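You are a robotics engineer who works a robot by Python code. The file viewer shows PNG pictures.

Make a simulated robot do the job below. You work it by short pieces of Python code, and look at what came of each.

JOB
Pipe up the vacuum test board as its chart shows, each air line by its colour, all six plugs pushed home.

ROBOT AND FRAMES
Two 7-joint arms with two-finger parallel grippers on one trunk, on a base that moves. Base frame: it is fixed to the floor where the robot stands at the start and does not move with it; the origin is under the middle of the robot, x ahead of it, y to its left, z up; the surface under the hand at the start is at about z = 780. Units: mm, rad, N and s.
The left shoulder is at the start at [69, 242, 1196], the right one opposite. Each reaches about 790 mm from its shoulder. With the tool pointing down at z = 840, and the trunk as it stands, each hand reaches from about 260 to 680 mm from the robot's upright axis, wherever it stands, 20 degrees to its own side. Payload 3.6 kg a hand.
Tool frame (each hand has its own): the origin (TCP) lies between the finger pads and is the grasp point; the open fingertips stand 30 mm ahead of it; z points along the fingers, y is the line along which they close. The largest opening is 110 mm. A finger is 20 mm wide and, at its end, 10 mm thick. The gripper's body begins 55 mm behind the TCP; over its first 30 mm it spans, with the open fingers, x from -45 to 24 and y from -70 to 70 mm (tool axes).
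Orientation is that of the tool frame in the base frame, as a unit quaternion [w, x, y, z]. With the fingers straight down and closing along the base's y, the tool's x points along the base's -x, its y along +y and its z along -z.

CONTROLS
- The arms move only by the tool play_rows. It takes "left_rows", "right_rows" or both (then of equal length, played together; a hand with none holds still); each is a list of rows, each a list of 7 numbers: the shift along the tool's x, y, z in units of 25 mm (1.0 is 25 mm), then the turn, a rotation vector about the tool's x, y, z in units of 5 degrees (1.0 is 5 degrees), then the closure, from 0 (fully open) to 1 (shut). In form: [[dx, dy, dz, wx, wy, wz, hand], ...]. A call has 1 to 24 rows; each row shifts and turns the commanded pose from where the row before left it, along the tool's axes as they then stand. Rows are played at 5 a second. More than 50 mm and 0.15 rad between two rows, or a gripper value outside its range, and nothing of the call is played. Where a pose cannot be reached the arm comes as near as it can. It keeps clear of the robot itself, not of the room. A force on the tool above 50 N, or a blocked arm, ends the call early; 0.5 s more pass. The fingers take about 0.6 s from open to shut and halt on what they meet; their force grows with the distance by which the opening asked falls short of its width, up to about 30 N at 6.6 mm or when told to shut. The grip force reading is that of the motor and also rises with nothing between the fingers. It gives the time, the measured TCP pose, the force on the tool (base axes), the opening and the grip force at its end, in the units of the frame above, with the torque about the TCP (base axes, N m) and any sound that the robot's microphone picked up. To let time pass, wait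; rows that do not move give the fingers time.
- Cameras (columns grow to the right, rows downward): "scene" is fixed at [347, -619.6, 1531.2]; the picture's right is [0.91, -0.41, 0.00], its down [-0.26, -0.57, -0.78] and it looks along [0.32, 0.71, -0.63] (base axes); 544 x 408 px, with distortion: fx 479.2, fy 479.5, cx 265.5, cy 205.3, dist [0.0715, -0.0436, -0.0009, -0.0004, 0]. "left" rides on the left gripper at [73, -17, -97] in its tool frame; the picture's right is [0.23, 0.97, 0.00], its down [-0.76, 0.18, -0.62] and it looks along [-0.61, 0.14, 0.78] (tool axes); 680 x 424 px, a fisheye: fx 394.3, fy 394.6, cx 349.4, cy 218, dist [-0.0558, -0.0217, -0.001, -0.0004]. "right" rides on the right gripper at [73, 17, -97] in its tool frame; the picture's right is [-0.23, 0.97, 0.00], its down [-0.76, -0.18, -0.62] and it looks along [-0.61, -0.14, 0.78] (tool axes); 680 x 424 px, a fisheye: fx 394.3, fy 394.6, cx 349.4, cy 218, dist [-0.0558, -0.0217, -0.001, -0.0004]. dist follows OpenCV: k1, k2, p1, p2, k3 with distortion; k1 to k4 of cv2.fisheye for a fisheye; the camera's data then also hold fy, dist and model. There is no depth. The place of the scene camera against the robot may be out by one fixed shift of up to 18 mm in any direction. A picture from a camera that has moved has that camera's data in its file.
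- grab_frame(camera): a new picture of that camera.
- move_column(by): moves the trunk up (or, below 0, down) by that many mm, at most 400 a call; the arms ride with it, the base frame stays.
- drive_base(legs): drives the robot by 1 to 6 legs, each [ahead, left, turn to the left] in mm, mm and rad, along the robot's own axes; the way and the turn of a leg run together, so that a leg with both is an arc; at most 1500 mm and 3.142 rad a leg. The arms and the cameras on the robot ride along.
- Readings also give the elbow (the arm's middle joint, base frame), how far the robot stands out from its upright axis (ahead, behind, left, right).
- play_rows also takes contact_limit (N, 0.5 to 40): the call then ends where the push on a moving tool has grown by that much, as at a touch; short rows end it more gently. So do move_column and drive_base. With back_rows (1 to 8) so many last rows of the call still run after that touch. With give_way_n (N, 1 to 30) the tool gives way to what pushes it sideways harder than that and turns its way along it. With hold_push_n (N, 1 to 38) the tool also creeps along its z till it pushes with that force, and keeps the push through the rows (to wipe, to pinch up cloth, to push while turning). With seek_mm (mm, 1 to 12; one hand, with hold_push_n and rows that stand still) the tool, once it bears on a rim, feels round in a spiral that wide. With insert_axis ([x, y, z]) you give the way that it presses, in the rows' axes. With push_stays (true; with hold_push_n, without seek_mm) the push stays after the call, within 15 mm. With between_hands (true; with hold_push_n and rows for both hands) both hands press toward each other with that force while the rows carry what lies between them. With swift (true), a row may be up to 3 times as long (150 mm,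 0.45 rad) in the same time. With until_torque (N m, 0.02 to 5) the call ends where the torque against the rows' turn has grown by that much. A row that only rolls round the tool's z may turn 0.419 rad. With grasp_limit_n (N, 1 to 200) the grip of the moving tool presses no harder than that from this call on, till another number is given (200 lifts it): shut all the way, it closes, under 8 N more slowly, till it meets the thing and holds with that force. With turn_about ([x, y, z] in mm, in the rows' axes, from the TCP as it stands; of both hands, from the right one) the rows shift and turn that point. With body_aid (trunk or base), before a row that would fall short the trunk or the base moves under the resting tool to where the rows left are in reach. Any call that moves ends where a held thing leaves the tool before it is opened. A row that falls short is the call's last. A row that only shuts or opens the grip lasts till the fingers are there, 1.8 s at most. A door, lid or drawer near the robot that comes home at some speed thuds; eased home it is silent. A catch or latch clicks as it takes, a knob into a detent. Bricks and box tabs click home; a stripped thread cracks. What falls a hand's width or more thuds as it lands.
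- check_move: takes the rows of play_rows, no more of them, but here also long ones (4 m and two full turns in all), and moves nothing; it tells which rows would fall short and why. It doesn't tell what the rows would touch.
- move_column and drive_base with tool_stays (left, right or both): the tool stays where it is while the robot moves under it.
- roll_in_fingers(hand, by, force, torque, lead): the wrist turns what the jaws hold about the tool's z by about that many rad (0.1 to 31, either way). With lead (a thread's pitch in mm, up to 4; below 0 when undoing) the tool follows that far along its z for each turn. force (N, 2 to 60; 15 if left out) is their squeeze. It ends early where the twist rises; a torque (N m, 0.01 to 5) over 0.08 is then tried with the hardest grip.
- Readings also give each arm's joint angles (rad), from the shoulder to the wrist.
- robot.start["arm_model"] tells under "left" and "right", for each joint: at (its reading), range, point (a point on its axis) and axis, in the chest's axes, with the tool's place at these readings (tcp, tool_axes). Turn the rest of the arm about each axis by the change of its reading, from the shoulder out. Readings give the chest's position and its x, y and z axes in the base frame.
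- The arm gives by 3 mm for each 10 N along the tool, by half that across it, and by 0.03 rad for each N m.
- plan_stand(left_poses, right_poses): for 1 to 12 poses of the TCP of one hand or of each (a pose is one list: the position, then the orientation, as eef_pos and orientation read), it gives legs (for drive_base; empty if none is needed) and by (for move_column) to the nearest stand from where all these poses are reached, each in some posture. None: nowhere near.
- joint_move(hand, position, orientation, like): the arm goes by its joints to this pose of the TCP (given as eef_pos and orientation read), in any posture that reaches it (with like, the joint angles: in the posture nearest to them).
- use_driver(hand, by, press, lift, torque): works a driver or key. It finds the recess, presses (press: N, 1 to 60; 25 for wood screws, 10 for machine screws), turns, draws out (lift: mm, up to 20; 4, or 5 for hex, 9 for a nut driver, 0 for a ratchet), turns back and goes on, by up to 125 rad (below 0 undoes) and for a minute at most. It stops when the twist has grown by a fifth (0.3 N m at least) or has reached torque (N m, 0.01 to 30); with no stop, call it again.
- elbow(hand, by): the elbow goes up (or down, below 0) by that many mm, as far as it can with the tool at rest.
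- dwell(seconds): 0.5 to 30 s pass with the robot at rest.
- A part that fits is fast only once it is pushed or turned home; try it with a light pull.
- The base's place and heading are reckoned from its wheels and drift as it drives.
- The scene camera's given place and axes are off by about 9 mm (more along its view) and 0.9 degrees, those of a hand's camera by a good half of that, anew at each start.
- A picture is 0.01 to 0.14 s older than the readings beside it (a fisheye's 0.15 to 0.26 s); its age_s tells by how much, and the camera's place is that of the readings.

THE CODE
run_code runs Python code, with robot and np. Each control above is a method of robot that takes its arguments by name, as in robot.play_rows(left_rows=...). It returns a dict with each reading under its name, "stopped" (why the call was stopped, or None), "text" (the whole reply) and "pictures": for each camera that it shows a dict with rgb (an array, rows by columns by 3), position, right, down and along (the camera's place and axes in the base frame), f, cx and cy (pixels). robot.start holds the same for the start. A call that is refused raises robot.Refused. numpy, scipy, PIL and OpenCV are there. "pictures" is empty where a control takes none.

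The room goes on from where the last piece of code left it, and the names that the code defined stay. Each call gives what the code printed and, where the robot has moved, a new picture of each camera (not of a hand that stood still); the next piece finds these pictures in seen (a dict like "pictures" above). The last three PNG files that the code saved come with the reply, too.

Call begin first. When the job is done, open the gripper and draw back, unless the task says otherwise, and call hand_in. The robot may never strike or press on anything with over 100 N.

Request:
begin()

```text
The code runs in /workdir/runs/start0.
clock: 0.0
left_eef_pos: [482.7, 179.7, 1230.6]
left_orientation: [0.0, 0.002, 1.0, 0.0]
left_wrist_force: [0.5, 0.2, -0.1]
left_ft_torque: [-0.02, -0.01, 0.0]
left_gripper_width: 109.8
left_grip_force: 0.1
left_joint angles: [2.325, 0.59, -1.745, 1.529, 2.854, -2.206, 1.724]
left_elbow: [298.4, 392.6, 1351.5]
right_eef_pos: [385.1, -146.7, 1189.5]
right_orientation: [0.0, 0.0, 1.0, 0.0]
right_wrist_force: [0.6, 0.0, -0.5]
right_ft_torque: [0.01, -0.03, 0.01]
right_gripper_width: 109.9
right_grip_force: 0.0
right_joint angles: [2.347, 0.679, -1.707, 1.988, -1.663, 1.986, -2.506]
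right_elbow: [281.0, -413.3, 1347.8]
trunk travel left (down, up): [-312.0, 451.0]
robot x, y, heading: [-2.5, 2.7, 0.002]
stands out: [537.0, 325.0, 462.0, 479.0]
chest position: [49.2, 0.3, 1197.8]
chest axes: [[0.9905, 0.0, -0.1374], [0.0, 1.0, 0.0], [0.1374, 0.0, 0.9905]]
at 0 s; pictures: scene, right, left
```

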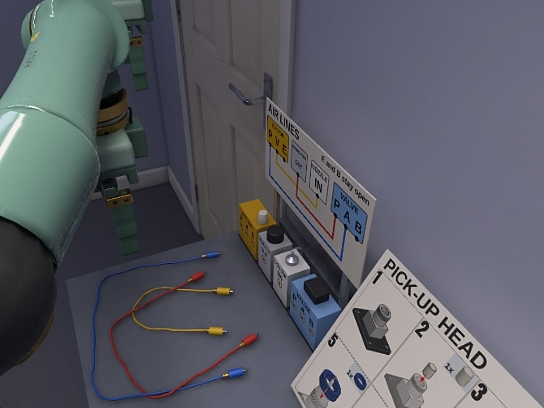

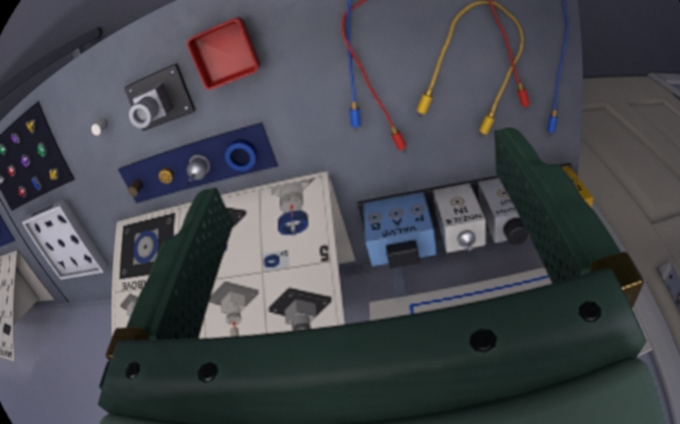

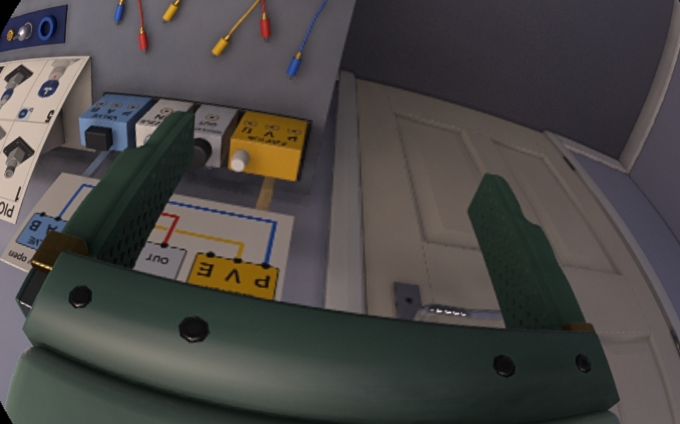

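```python
import cv2, numpy as np
from PIL import Image
print(robot.start.keys())
for k,v in robot.start.items():
    if k not in('pictures','text'): print(k,v)
P=robot.start['pictures']
for c in P:
    print(c,{k:v for k,v in P[c].items() if k!='rgb'})
def save(img,name,s=2,box=None):
    if box: img=img[box[1]:box[3],box[0]:box[2]]
    Image.fromarray(cv2.resize(img,None,fx=s,fy=s,interpolation=cv2.INTER_CUBIC)).save(name)
save(P['scene']['rgb'],'a.png',4,(220,80,400,360))
save(P['right']['rgb'],'b.png',2)
save(P['left']['rgb'],'c.png',3,(0,0,360,320))
```

```text
dict_keys(['stopped', 'text', 'clock', 'left_eef_pos', 'left_orientation', 'left_wrist_force', 'left_ft_torque', 'left_gripper_width', 'left_grip_force', 'left_joint angles', 'left_elbow', 'right_eef_pos', 'right_orientation', 'right_wrist_force', 'right_ft_torque', 'right_gripper_width', 'right_grip_force', 'right_joint angles', 'right_elbow', 'trunk travel left (down, up)', 'robot x, y, heading', 'stands out', 'chest position', 'chest axes', 'pictures', 'arm_model'])
stopped None
clock 0.0
left_eef_pos [482.7, 179.7, 1230.6]
left_orientation [0.0, 0.002, 1.0, 0.0]
left_wrist_force [0.5, 0.2, -0.1]
left_ft_torque [-0.02, -0.01, 0.0]
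left_gripper_width 109.8
left_grip_force 0.1
left_joint angles [2.325, 0.59, -1.745, 1.529, 2.854, -2.206, 1.724]
left_elbow [298.4, 392.6, 1351.5]
right_eef_pos [385.1, -146.7, 1189.5]
right_orientation [0.0, 0.0, 1.0, 0.0]
right_wrist_force [0.6, 0.0, -0.5]
right_ft_torque [0.01, -0.03, 0.01]
right_gripper_width 109.9
right_grip_force 0.0
right_joint angles [2.347, 0.679, -1.707, 1.988, -1.663, 1.986, -2.506]
right_elbow [281.0, -413.3, 1347.8]
trunk travel left (down, up) [-312.0, 451.0]
robot x, y, heading [-2.5, 2.7, 0.002]
stands out [537.0, 325.0, 462.0, 479.0]
chest position [49.2, 0.3, 1197.8]
chest axes [[0.9905, 0.0, -0.1374], [0.0, 1.0, 0.0], [0.1374, 0.0, 0.9905]]
arm_model {'left': {'at': [2.32478, 0.5901, -1.74568, 1.52804, 2.85361, -2.20592, 1.72404], 'range': [[-1.15192, 2.96706], [-0.40143, 2.56563], [-2.56563, 2.56563], [0.03491, 2.51327], [-2.86234, 2.86234], [-2.86234, 2.86234], [-3.00197, 3.00197]], 'point': [[19.3, 173.7, 0.2], [19.3, 241.7, 0.2], [76.0, 293.8, 53.5], [223.3, 391.5, 185.0], [290.4, 335.6, 226.4], [396.9, 180.1, 279.8], [404.5, 180.1, 225.3]], 'axis': [[0.0, -1.0, 0.0], [-0.685, 0.0, 0.7286], [-0.6054, -0.5565, -0.5691], [0.6039, 0.1446, -0.7838], [-0.5438, 0.7937, -0.2726], [-0.9167, 0.1316, 0.3772], [-0.138, 0.0003, 0.9904]], 'slides': [False, False, False, False, False, False, False], 'tcp': [423.2, 180.1, 91.6], 'tool_axes': [[-0.9904, -0.0008, -0.138], [-0.0008, 1.0, -0.0004], [0.138, -0.0003, -0.9904]]}, 'right': {'at': [2.34817, 0.67858, -1.70676, 1.98741, -1.66365, 1.98584, -2.50699], 'range': [[-1.15192, 2.96706], [-0.40143, 2.56563], [-2.56563, 2.56563], [0.03491, 2.51327], [-2.86234, 2.86234], [-2.86234, 2.86234], [-3.00197, 3.00197]], 'point': [[19.3, -173.7, 0.2], [19.3, -241.7, 0.2], [71.2, -300.5, 51.3], [208.0, -415.1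, 180.6], [253.9, -334.3, 207.4], [306.3, -146.4, 225.0], [313.8, -146.4, 170.5]], 'axis': [[0.0, -1.0, 0.0], [0.7018, 0.0, -0.7124], [0.5545, -0.6277, 0.5463], [-0.6347, 0.1055, 0.7655], [0.2677, 0.9593, 0.0898], [-0.4401, 0.6972, -0.5659], [0.1371, 0.0, -0.9906]], 'slides': [False, False, False, False, False, False, False], 'tcp': [332.3, -146.4, 36.8], 'tool_axes': [[-0.9906, -0.0003, -0.1371], [-0.0003, 1.0, -0.0001], [0.1371, 0.0, -0.9906]]}}
scene {'position': array([ 347. , -619.6, 1531.2]), 'right': array([ 0.9124, -0.4092,  0.    ]), 'down': array([-0.2564, -0.5717, -0.7794]), 'along': array([ 0.319 ,  0.7112, -0.6265]), 'f': 479.2, 'cx': 265.5, 'cy': 205.3, 'fy': 479.5, 'dist': array([ 0.0715, -0.0436, -0.0009, -0.0004,  0.    ]), 'model': 'radial', 'age_s': 0.041}
right {'position': array([ 311.4, -127.6, 1284.5]), 'right': array([2.279e-01, 9.737e-01, 3.000e-04]), 'down': array([ 0.7623, -0.1786,  0.6222]), 'along': array([ 0.6058, -0.1416, -0.7829]), 'f': 394.3, 'cx': 349.4, 'cy': 218.0, 'fy': 394.6, 'dist': array([-0.0558, -0.0217, -0.001 , -0.0004]), 'model': 'fisheye', 'age_s': 0.204}
left {'position': array([ 409.7,  162.2, 1328.1]), 'right': array([-2.282e-01,  9.737e-01,  3.000e-04]), 'down': array([0.7611, 0.1782, 0.6237]), 'along': array([ 0.6072,  0.1426, -0.7817]), 'f': 394.3, 'cx': 349.4, 'cy': 218.0, 'fy': 394.6, 'dist': array([-0.0558, -0.0217, -0.001 , -0.0004]), 'model': 'fisheye', 'age_s': 0.237}
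at 0 s; pictures: a.png, b.png, c.png
```

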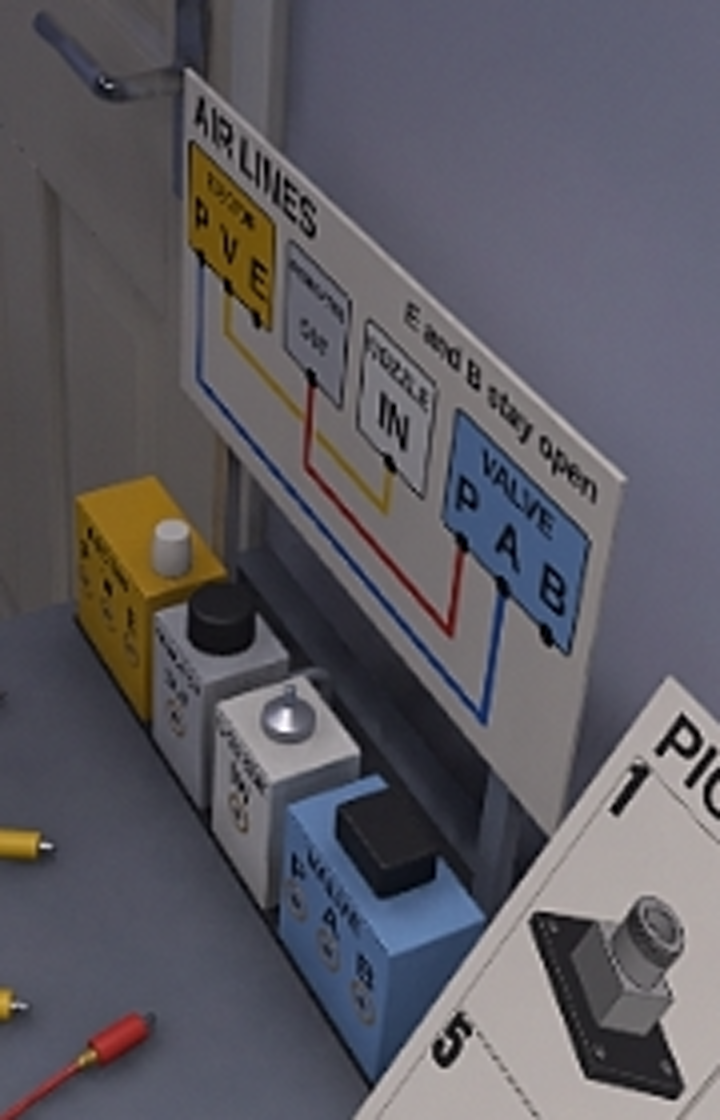

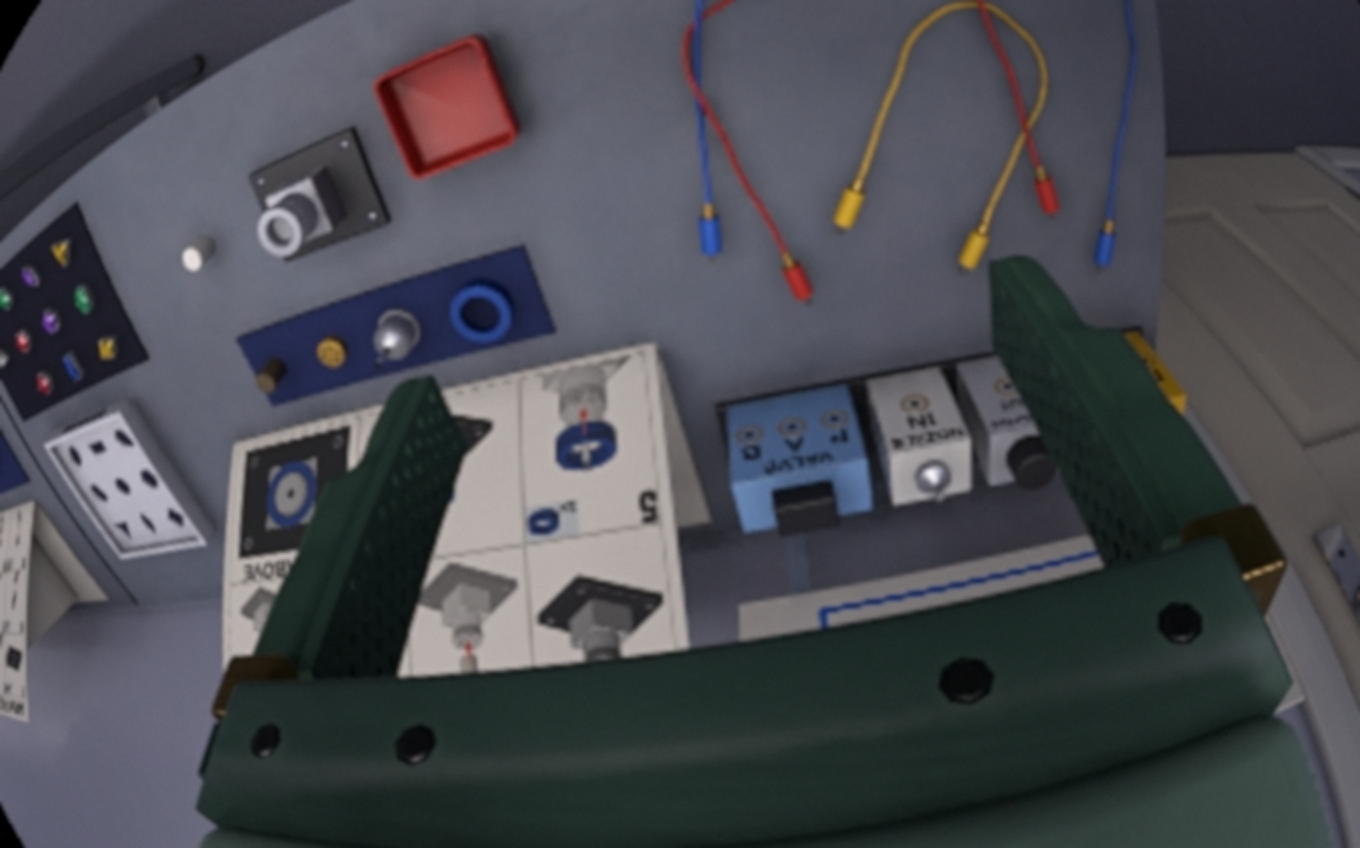

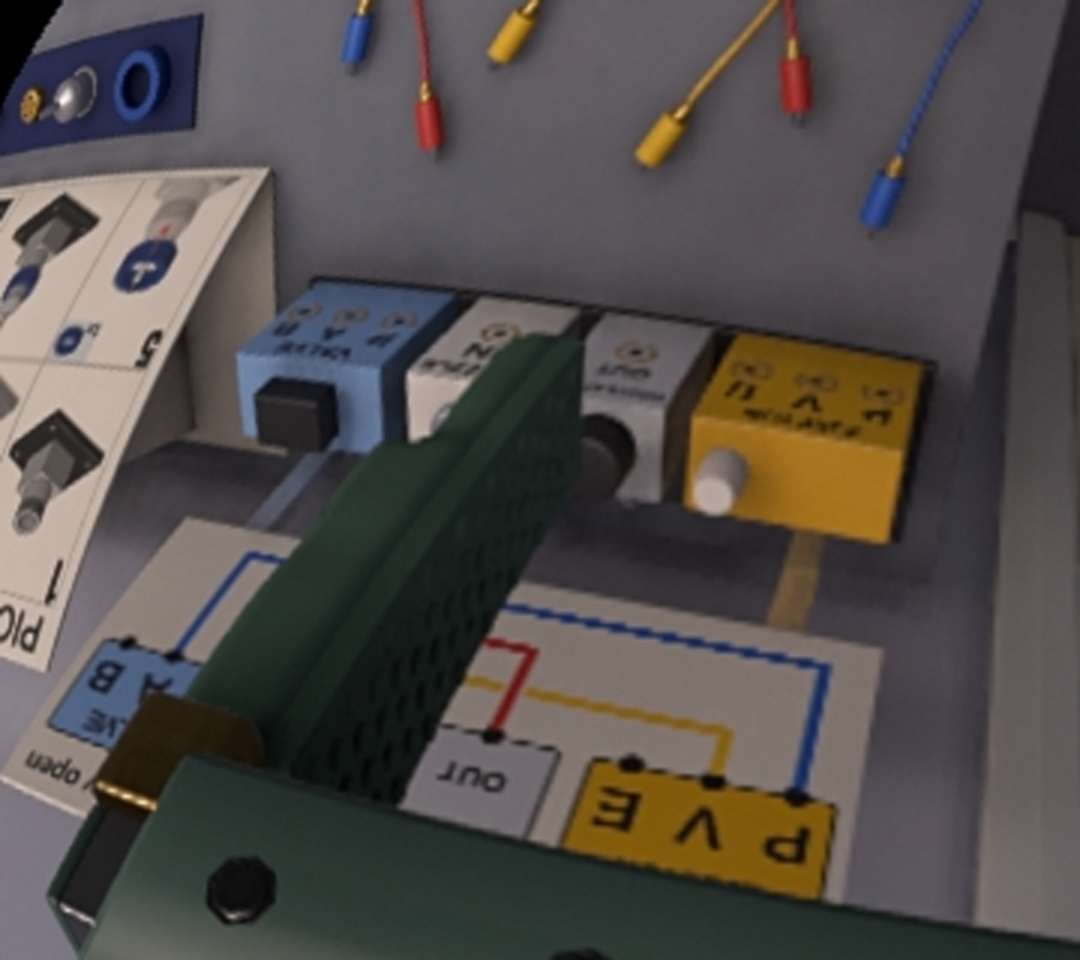

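```python
from scipy.spatial.transform import Rotation as Rot
np.set_printoptions(precision=2,suppress=True,linewidth=160)
def K(c): return np.array([[c['f'],0,c['cx']],[0,c['fy'],c['cy']],[0,0,1.]])
def RC(c): return np.stack([c['right'],c['down'],c['along']],1)
def ray(c,uv):
    p=np.array(uv,float).reshape(-1,1,2)
    if c['model']=='fisheye': n=cv2.fisheye.undistortPoints(p,K(c),np.array(c['dist'],float))
    else: n=cv2.undistortPoints(p,K(c),np.array(c['dist'],float))
    d=RC(c)@np.array([n[0,0,0],n[0,0,1],1]); return d/np.linalg.norm(d)
def proj(c,X):
    X=np.array(X,float).reshape(-1,3)
    q=(X-c['position'])@RC(c)
    if c['model']=='fisheye': u,_=cv2.fisheye.projectPoints(q.reshape(-1,1,3),np.zeros(3),np.zeros(3),K(c),np.array(c['dist'],float))
    else: u,_=cv2.projectPoints(q.reshape(-1,1,3),np.zeros(3),np.zeros(3),K(c),np.array(c['dist'],float))
    return u.reshape(-1,2).squeeze()
def onz(c,uv,z,ax=2):
    d=ray(c,uv); return c['position']+d*(z-c['position'][ax])/d[ax]
def tri(obs):
    A=np.zeros((3,3));b=np.zeros(3)
    for c,uv in obs:
        d=ray(c,uv);M=np.eye(3)-np.outer(d,d);A+=M;b+=M@c['position']
    X=np.linalg.solve(A,b)
    return X,[float(np.linalg.norm(proj(c,X)-np.array(uv)).round(1)) for c,uv in obs]
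S,Rr,L=P['scene'],P['right'],P['left']
pl={'blueR':((234,374),(355,117),(118.5,13)),'redR':((249,340),(398,140),(143,41)),'yelR':((215,331),(424,104),(170.5,12)),'yelL':((223,292),(487,125),(220,47)),'redL':((196,277),(523,97),(265,28)),'blueL':((211,255),(552,124),(294,66))}
for k,(a,b,c) in pl.items():
    print(k,tri([(S,a),(Rr,b),(L,c)]),tri([(Rr,b),(L,c)]))
po={'B':((220+362/4,80+1002/4),(749/2,435/2),(303/3,315/3)),'A':((220+328/4,80+951/4),(792/2,427/2),(351/3,317/3)),'Pv':((220+296/4,80+902/4),(835/2,419/2),(399/3,321/3)),'IN':((220+238/4,80+813/4),(914/2,403/2),(500/3,332/3)),'OUT':((220+176/4,80+718/4),(1007/2,387/2),(636/3,351/3))}
for k,(a,b,c) in po.items():
    print(k,tri([(S,a),(Rr,b),(L,c)]),tri([(Rr,b),(L,c)]))
for k,a,c in [('E',(220+132/4,80+650/4),(751/3,371/3)),('V',(220+109/4,80+615/4),(816/3,382/3)),('P',(220+87/4,80+582/4),(882/3,393/3))]:
    print(k,tri([(S,a),(L,c)]))
save(S['rgb'],'a.png',4,(50,230,330,408))
```

```text
blueR (array([ 508.13, -171.58,  795.62]), [13.4, 10.1, 5.2]) (array([ 517.19, -167.72,  803.38]), [1.5, 1.3])
redR (array([ 555.52, -119.77,  796.53]), [11.4, 9.0, 5.0]) (array([ 564.81, -117.64,  800.6 ]), [1.7, 1.6])
yelR (array([507.34, -76.21, 796.51]), [12.1, 10.3, 5.2]) (array([517.36, -73.93, 801.13]), [2.1, 2.0])
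yelL (array([554.53,   9.14, 796.01]), [11.8, 9.8, 6.6]) (array([565.16,  11.58, 800.85]), [1.5, 1.5])
redL (array([518.24,  69.17, 795.36]), [11.7, 10.1, 6.8]) (array([530.08,  71.38, 797.54]), [1.9, 2.0])
blueL (array([567.26, 118.27, 796.35]), [10.9, 9.5, 7.1]) (array([580.26, 121.19, 796.07]), [2.1, 2.2])
B (array([ 648.39, -173.58,  841.2 ]), [11.2, 7.5, 5.6]) (array([ 657.32, -171.6 ,  845.11]), [0.8, 0.7])
A (array([ 648.23, -142.19,  839.95]), [11.0, 8.1, 5.4]) (array([ 657.35, -140.21,  843.76]), [1.3, 1.3])
Pv (array([ 647.68, -111.28,  840.16]), [10.8, 8.3, 5.5]) (array([ 656.47, -109.01,  844.61]), [1.4, 1.3])
IN (array([646.5 , -52.24, 840.63]), [10.2, 7.9, 6.1]) (array([657.15, -50.6 , 842.22]), [1.3, 1.3])
OUT (array([646.34,  19.26, 840.78]), [10.2, 8.4, 6.7]) (array([658.28,  21.42, 841.36]), [1.7, 1.7])
E (array([643.96,  77.99, 832.11]), [7.4, 11.1])
V (array([643.72, 109.24, 831.92]), [7.3, 11.4])
P (array([643.41, 140.46, 831.29]), [7.3, 11.5])
at 0 s; pictures: a.png
```

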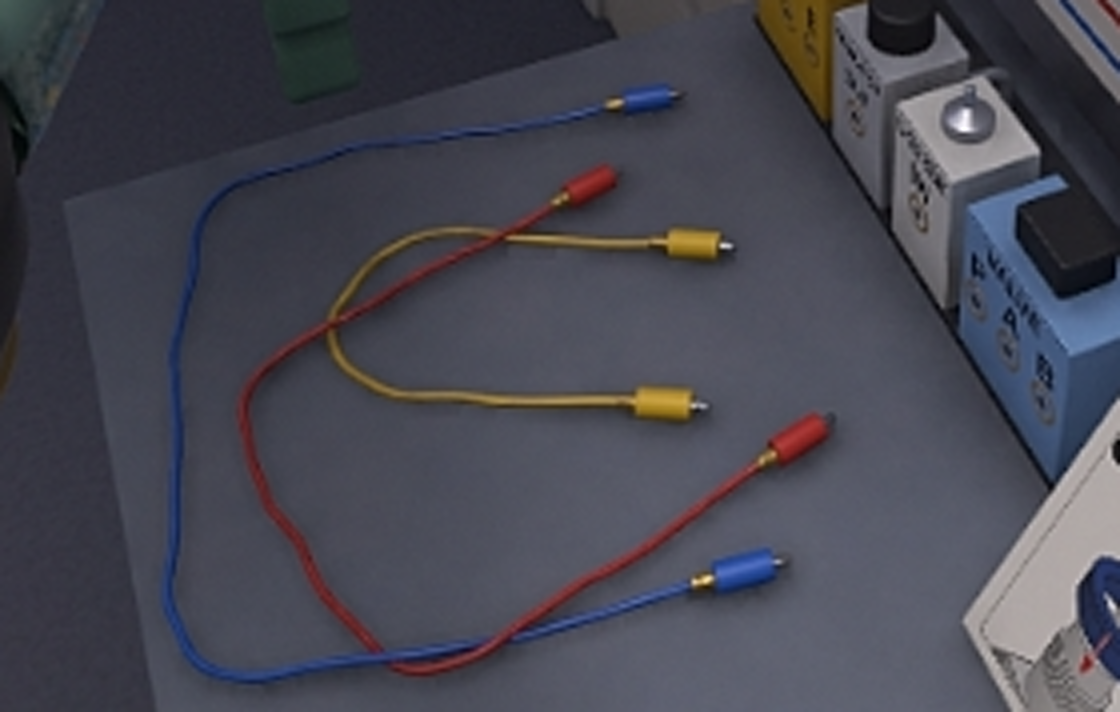

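```python
print('chart BL',tri([(S,(265.5,176)),(L,(294,216.7))]))
print('chart BR',tri([(S,(220+553/4,80+835/4)),(L,(185/3,518/3)),(Rr,(369,302))]),tri([(L,(185/3,518/3)),(Rr,(369,302))]))
print('chart TR',tri([(S,(220+626/4,80+478/4)),(L,(0,778/3))]))
print('valve top front R',tri([(L,(238/3,355/3)),(Rr,(730/2,482/2))]))
print('valve top back R',tri([(L,(247/3,440/3)),(Rr,(743/2,531/2))]))
print('plate R',tri([(L,(313/3,277/3)),(Rr,(716/2,403/2))]))
print('plate L',tri([(L,(936/3,361/3)),(Rr,(1141/2,327/2))]))
print('tent corner',tri([(L,(272/3,170/3)),(Rr,(656/2,344/2))]))
print('table corners',onz(S,(66,280),780),onz(S,(88,408),780),onz(S,(235,232),780))
ST={'r':robot.start}
def q2R(q): return Rot.from_quat([q[1],q[2],q[3],q[0]]).as_matrix()
def R2q(R):
    x,y,z,w=Rot.from_matrix(R).as_quat(); return [w,x,y,z]
def pose(h,r=None):
    r=r or ST['r']; return np.array(r[h+'_eef_pos'],float),q2R(r[h+'_orientation'])
R0=np.diag([-1.,1,-1])
def ori(yaw=0,tilt=0,roll=0):
    # tilt>0: fingers point forward (+x); yaw about base z; roll about the forward axis
    return Rot.from_euler('z',yaw,degrees=True).as_matrix()@Rot.from_euler('x',roll,degrees=True).as_matrix()@Rot.from_euler('y',-tilt,degrees=True).as_matrix()@R0
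GR={'left':0.,'right':0.}
def mkrows(p0,Ra,p1,Rb,g,step=25,astep=6,n=None):
    rv=Rot.from_matrix(Ra.T@Rb).as_rotvec()
    if n is None: n=int(max(1,np.ceil(np.linalg.norm(p1-p0)/step),np.ceil(np.degrees(np.linalg.norm(rv))/astep)))
    rows=[];R=Ra.copy()
    for i in range(n):
        d=R.T@((p1-p0)/n)
        rows.append([*(d/25),*(np.degrees(rv/n)/5),g])
        R=R@Rot.from_rotvec(rv/n).as_matrix()
    return [[float(x) for x in r] for r in rows]
def brief(h,r=None):
    r=r or ST['r']; p,R=pose(h,r)
    print(h,'t',r['clock'],'p',p,'z',R[:,2].round(3),'y',R[:,1].round(3),'F',r[h+'_wrist_force'],'T',r[h+'_ft_torque'],'w',r[h+'_gripper_width'],'g',r[h+'_grip_force'],'stop:',r['stopped'])
def play(h,rows,**kw):
    r=robot.play_rows(**{h+'_rows':rows},**kw); ST['r']={**ST['r'],**r}; return r
def goto(h,p1,Rb=None,g=None,step=25,astep=6,quiet=False,**kw):
    p0,Ra=pose(h); p1=np.array(p1,float)
    if Rb is None: Rb=Ra
    if g is not None: GR[h]=g
    rows=mkrows(p0,Ra,p1,Rb,GR[h],step,astep)
    for i in range(0,len(rows),24):
        r=play(h,rows[i:i+24],**kw)
        if r['stopped']: break
    if not quiet or r['stopped']: brief(h)
    return r
def chk(h,poses):
    p0,Ra=pose(h);rows=[]
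    for p1,Rb in poses:
        p1=np.array(p1,float);rows+=mkrows(p0,Ra,p1,Rb,GR[h],n=1);p0,Ra=p1,Rb
    print(robot.check_move(**{h+'_rows':rows})['text'])
for t in (0,20,30):
    print('tilt',t)
    chk('right',[((560,-140,950),ori(0,t)),((560,-140,805),ori(0,t)),((640,-140,850),ori(0,t)),((640,20,850),ori(0,t)),((640,140,850),ori(0,t))])
    chk('left',[((560,140,950),ori(0,t)),((560,140,805),ori(0,t)),((640,140,850),ori(0,t)),((640,-50,850),ori(0,t))])
```

```text
chart BL (array([708.51, 162.05, 936.1 ]), [7.2, 12.4])
chart BR (array([ 713.21, -196.96,  941.87]), [9.7, 5.5, 5.8]) (array([ 721.52, -196.16,  944.52]), [0.3, 0.3])
chart TR (array([ 714.51, -195.69, 1121.06]), [7.6, 8.7])
valve top front R (array([ 659.65, -187.35,  889.15]), [0.5, 0.5])
valve top back R (array([ 709.5 , -188.12,  887.79]), [0.3, 0.3])
plate R (array([ 656.7 , -194.62,  799.52]), [0.9, 1.0])
plate L (array([660.04, 162.53, 793.53]), [1.7, 1.6])
tent corner (array([ 592.58, -224.37,  802.29]), [1.6, 1.8])
table corners [250.71 176.67 780.  ] [ 252.4  -127.73  780.  ] [623.63 171.44 780.  ]
tilt 0
right hand would fall short: row 3, 4, 5 (row 3: joint 7 at its end (1 is at the shoulder); short by 18.0 mm and 0.0 rad; no clear posture reaches the last pose from here; it does with the base 100.0 mm ahead and 0.0 to the left and the trunk moved by -300.0; with body_aid the robot looks for a place from which the rows are in reach)
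left hand would fall short: row 4 (row 4: the arm is stretched; short by 166.0 mm and 0.0 rad; the last pose is in reach with the trunk moved by -250.0 mm; with body_aid the robot looks for a place from which the rows are in reach)
tilt 20
right hand would fall short: row 5 (row 5: joint 2 at its end (1 is at the shoulder); short by 97.0 mm and 0.0 rad; no clear posture reaches the last pose from here; it does with the base 71.0 mm ahead and 71.0 to the left; with body_aid the robot looks for a place from which the rows are in reach)
left hand would fall short: row 4 (row 4: joint 2 at its end (1 is at the shoulder); short by 5.0 mm and 0.0 rad; the last pose is in reach with the trunk moved by -100.0 mm; with body_aid the robot looks for a place from which the rows are in reach)
tilt 30
right hand would fall short: row 5 (row 5: joint 2 at its end (1 is at the shoulder); short by 59.0 mm and 0.0 rad; the last pose is in reach with the trunk moved by -100.0 mm; with body_aid the robot looks for a place from which the rows are in reach)
every row is in reach
at 0 s; pictures: scene
```

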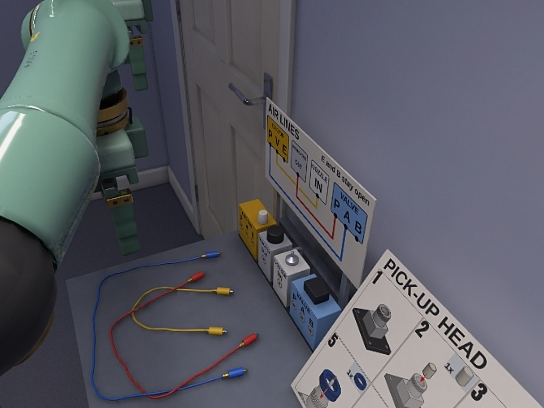

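```python
def PQ(p,R): return [float(x) for x in [*p,*R2q(R)]]
for t in (0,10,15,20):
    lp=[PQ((575,120,815),ori(0,t)),PQ((525,70,815),ori(20,t)),PQ((560,10,815),ori(-25,t)),PQ((645,140,865),ori(0,t)),PQ((645,20,865),ori(0,t)),PQ((645,20,930),ori(0,t))]
    rp=[PQ((515,-170,815),ori(0,t)),PQ((560,-118,815),ori(15,t)),PQ((515,-75,815),ori(-25,t)),PQ((645,-140,865),ori(0,t)),PQ((645,-50,865),ori(0,t)),PQ((645,-50,930),ori(0,t))]
    r=robot.plan_stand(left_poses=lp,right_poses=rp); print(t,r['text'])
```

```text
0 legs: [[150.0, -150.0, 0.0], [0.0, 0.0, 0.262]]
by: -100.0
10 legs: [[150.0, -150.0, 0.0], [0.0, 0.0, 0.262]]
by: 0.0
15 legs: [[75.0, -75.0, 0.0]]
by: -100.0
20 legs: [[75.0, -75.0, 0.0]]
by: -100.0
at 0 s; pictures: scene
```

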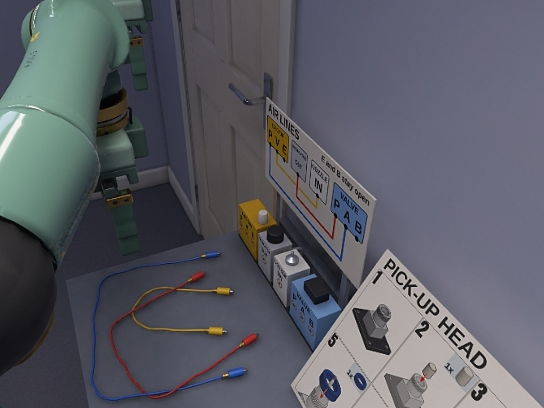

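```python
r=robot.move_column(by=-100); ST['r']={**ST['r'],**r}; print(r['text'])
for t in (10,15,20):
    print('tilt',t)
    chk('right',[((560,-140,950),ori(0,t)),((515,-170,815),ori(0,t)),((560,-118,815),ori(15,t)),((515,-75,815),ori(-25,t)),((645,-140,865),ori(0,t)),((645,-50,865),ori(0,t))])
    chk('left',[((560,140,950),ori(0,t)),((575,120,815),ori(0,t)),((525,70,815),ori(20,t)),((560,10,815),ori(-25,t)),((645,140,865),ori(0,t)),((645,20,865),ori(0,t))])
```

```text
clock: 1.8
left_eef_pos: [504.0, 181.3, 1105.2]
left_orientation: [-0.029, 0.0, 1.0, 0.001]
left_wrist_force: [-0.6, 0.7, -0.9]
left_ft_torque: [-0.01, -0.02, 0.0]
left_gripper_width: 109.8
left_grip_force: 0.1
left_joint angles: [2.452, 0.604, -1.84, 1.588, 2.868, -2.121, 1.676]
left_elbow: [327.1, 394.5, 1250.5]
right_eef_pos: [383.8, -146.6, 1091.5]
right_orientation: [0.001, -0.001, 1.0, 0.0]
right_wrist_force: [-0.6, -0.3, -0.3]
right_ft_torque: [-0.02, -0.06, -0.01]
right_gripper_width: 109.9
right_grip_force: 0.1
right_joint angles: [2.37, 0.716, -1.536, 2.103, -1.71, 2.091, -2.423]
right_elbow: [320.0, -424.8, 1229.7]
trunk travel left (down, up): [-212.0, 551.0]
robot x, y, heading: [-2.6, 2.7, 0.002]
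stands out: [571.0, 325.0, 469.0, 486.0]
chest position: [85.2, 0.7, 1098.5]
chest axes: [[0.9714, 0.0, -0.2376], [0.0, 1.0, 0.0], [0.2376, 0.0, 0.9714]]
the left hand was carried 23.0 mm aside
tilt 10
every row is in reach
every row is in reach
tilt 15
every row is in reach
every row is in reach
tilt 20
every row is in reach
every row is in reach
at 2 s; pictures: scene, right, left
```

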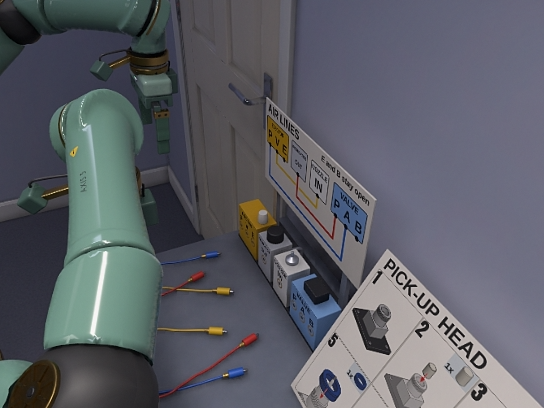

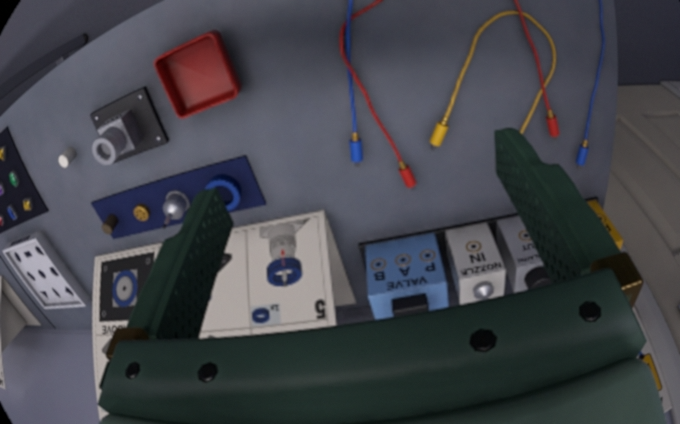

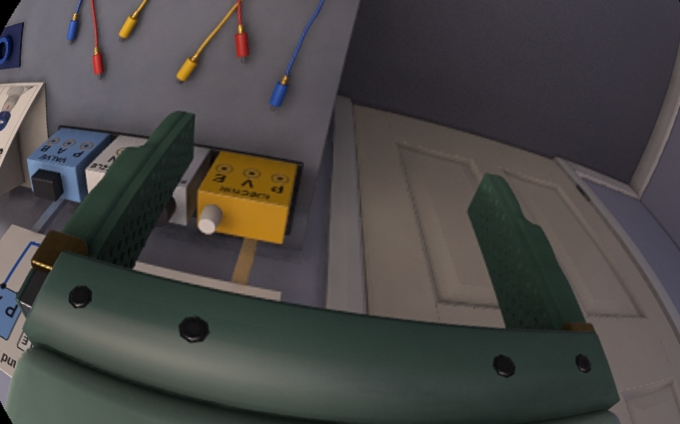

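```python
V=[]
def snap(h,name=None,wait=True,s=2):
    if wait:
        r=robot.dwell(seconds=0.5); ST['r']={**ST['r'],**r}
    f=robot.grab_frame(camera=h); c=f['pictures'][h]
    if h!='scene':
        p,R=pose(h); c=dict(c); c['hand']=h; c['tp']=p; c['tR']=R
    V.append(c)
    if name: save(c['rgb'],name,s)
    return c
goto('right',(500,-100,960),ori(0,15)); snap('right','a.png')
goto('right',(570,-100,890),ori(0,15)); snap('right','b.png')
goto('right',(560,-60,890),ori(15,35)); snap('right','c.png')
print(len(V))
```

```text
right t 3.8 p [500.8 -99.4 957.5] z [ 0.26 -0.01 -0.97] y [ 0.    1.   -0.01] F [-0.3, -0.7, -1.2] T [0.01, -0.01, 0.03] w 109.9 g 0.0 stop: None
right t 6.0 p [568.3 -98.7 889.4] z [ 0.26  0.   -0.97] y [-0.  1.  0.] F [0.5, 0.6, -0.2] T [-0.01, 0.0, 0.01] w 109.9 g 0.0 stop: None
right t 8.1 p [561.6 -60.2 890.7] z [ 0.55  0.15 -0.82] y [-0.27  0.96  0.  ] F [-0.1, 0.7, -0.4] T [-0.03, 0.0, 0.0] w 109.9 g 0.0 stop: None
3
at 9 s; pictures: scene, right, a.png, b.png, c.png
```

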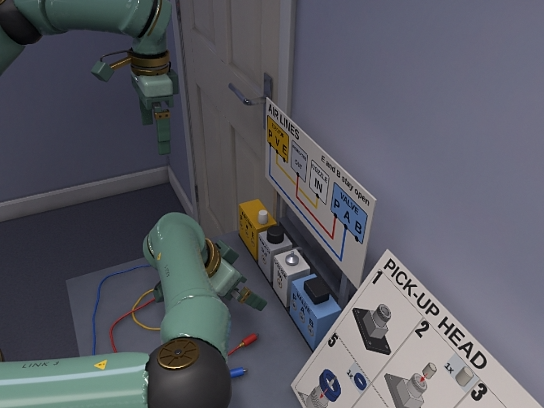

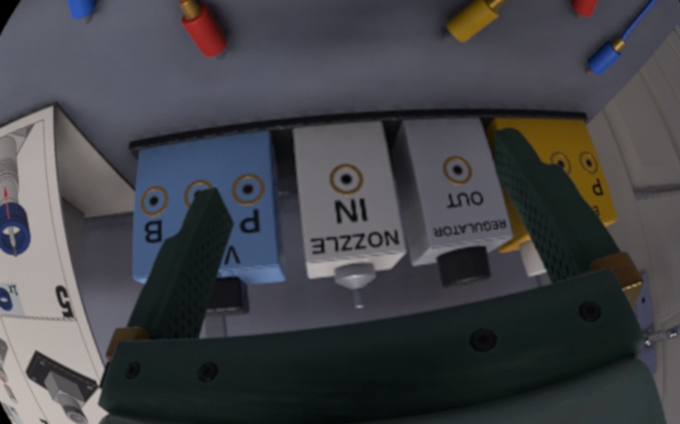

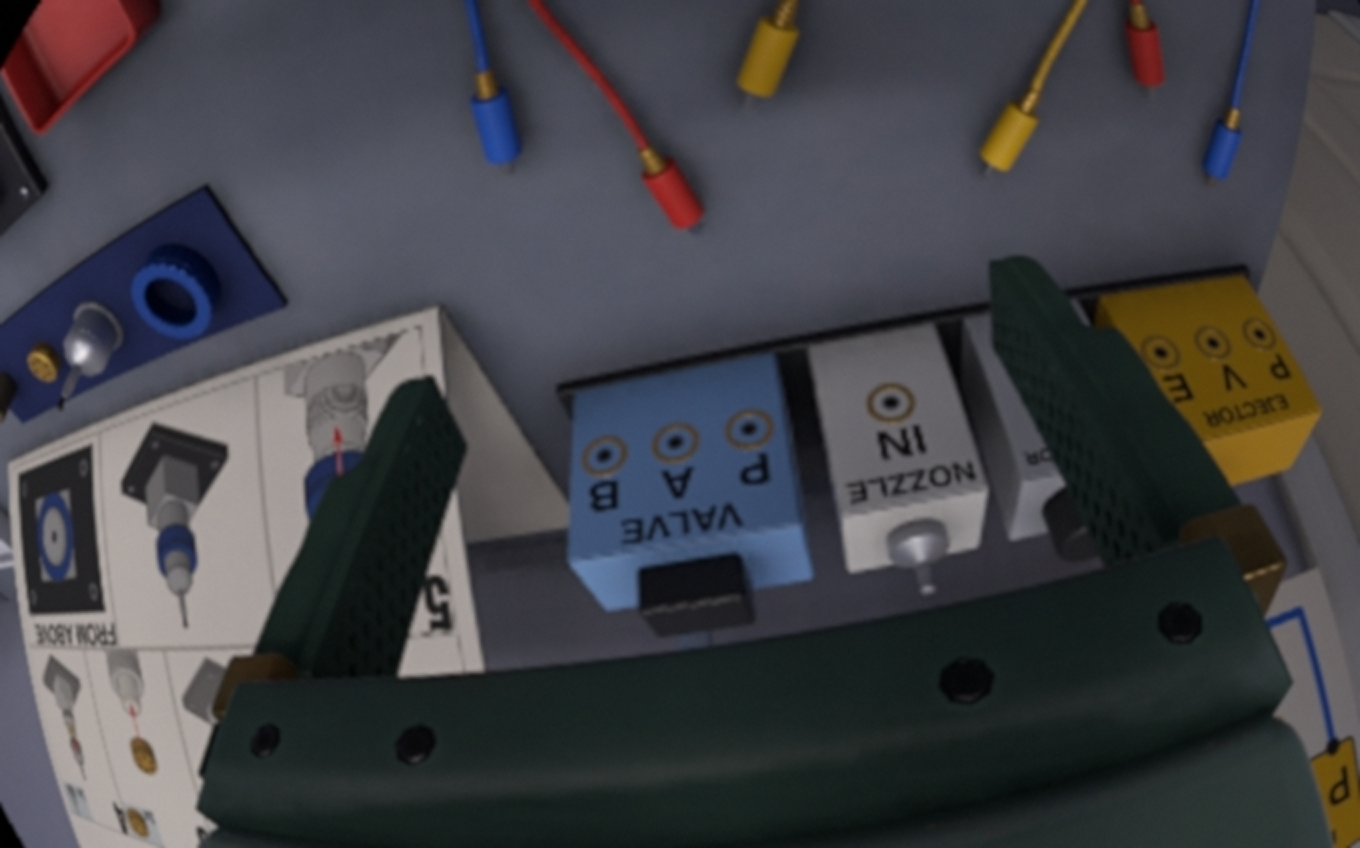

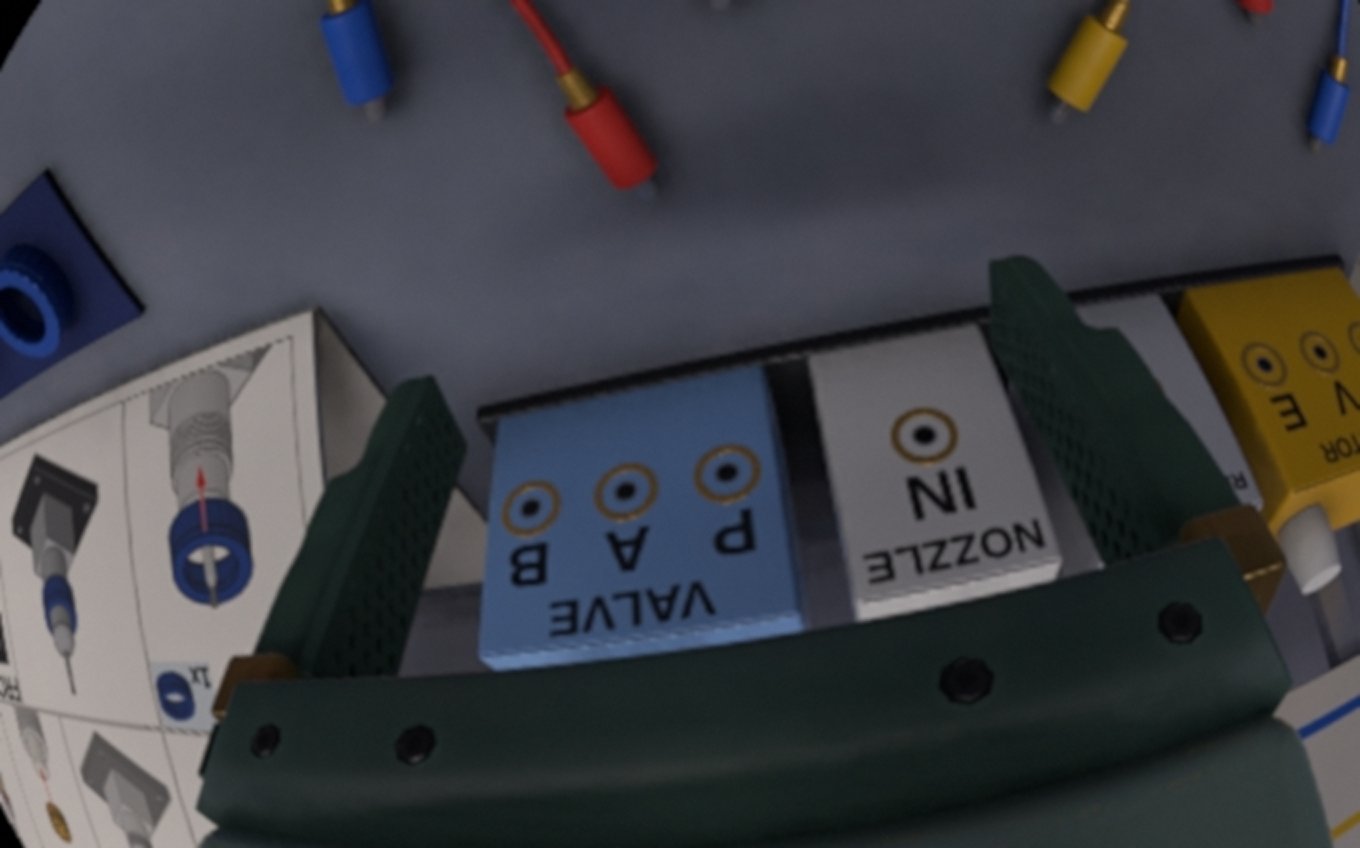

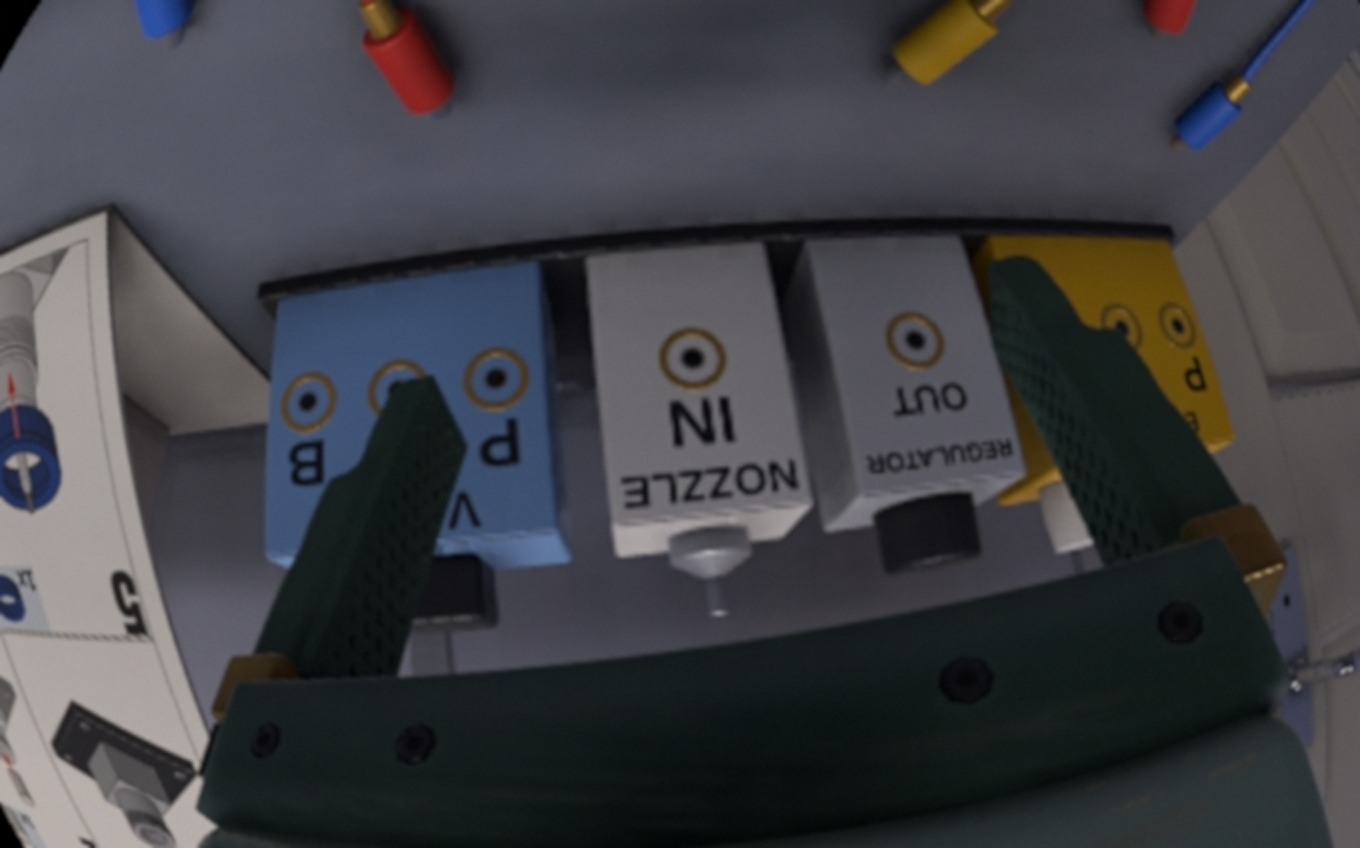

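```python
def mosaic(cs,name,s=1,cols=2):
    ims=[cv2.resize(c['rgb'] if isinstance(c,dict) else c,None,fx=s,fy=s,interpolation=cv2.INTER_CUBIC) for c in cs]
    H=max(i.shape[0] for i in ims);W=max(i.shape[1] for i in ims)
    rows=(len(ims)+cols-1)//cols
    M=np.zeros((rows*H,cols*W,3),np.uint8)
    for k,i in enumerate(ims): M[(k//cols)*H:(k//cols)*H+i.shape[0],(k%cols)*W:(k%cols)*W+i.shape[1]]=i
    Image.fromarray(M).save(name)
for p,o in [((590,-90,895),ori(35,25)),((560,-40,900),ori(-25,20)),((560,-70,910),ori(0,20,20)),((560,-110,920),ori(0,20,-15)),((580,-100,920),ori(0,0)),((540,-100,900),ori(0,45))]:
    goto('right',p,o); snap('right')
mosaic(V[3:9],'a.png')
```

```text
right t 10.3 p [588.9 -91.9 893.9] z [ 0.35  0.25 -0.9 ] y [-0.57  0.82  0.  ] F [-0.2, -0.1, -0.9] T [-0.03, -0.01, -0.02] w 109.9 g 0.1 stop: None
right t 13.5 p [561.  -39.1 900.2] z [ 0.31 -0.15 -0.94] y [ 0.43  0.9  -0.01] F [0.0, 0.0, 0.4] T [0.02, 0.03, 0.0] w 109.9 g 0.0 stop: None
right t 15.6 p [561.4 -68.4 910.8] z [ 0.34  0.32 -0.88] y [-0.01  0.94  0.34] F [-0.5, -0.2, -0.1] T [-0.01, -0.01, 0.01] w 109.9 g 0.1 stop: None
right t 17.7 p [ 558.9 -110.8  919.8] z [ 0.34 -0.24 -0.91] y [-0.    0.97 -0.25] F [0.7, -0.8, 0.3] T [0.01, -0.01, 0.0] w 109.9 g 0.0 stop: None
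right t 19.7 p [580.7 -99.7 919.8] z [ 0. -0. -1.] y [-0.  1. -0.] F [0.5, -0.5, 0.5] T [-0.01, 0.0, -0.01] w 109.9 g 0.1 stop: None
right t 22.9 p [540.8 -99.5 901.9] z [ 0.71  0.   -0.71] y [-0.  1.  0.] F [0.7, 0.4, 0.1] T [0.03, 0.0, -0.04] w 109.9 g 0.0 stop: None
at 23 s; pictures: scene, right, a.png
```

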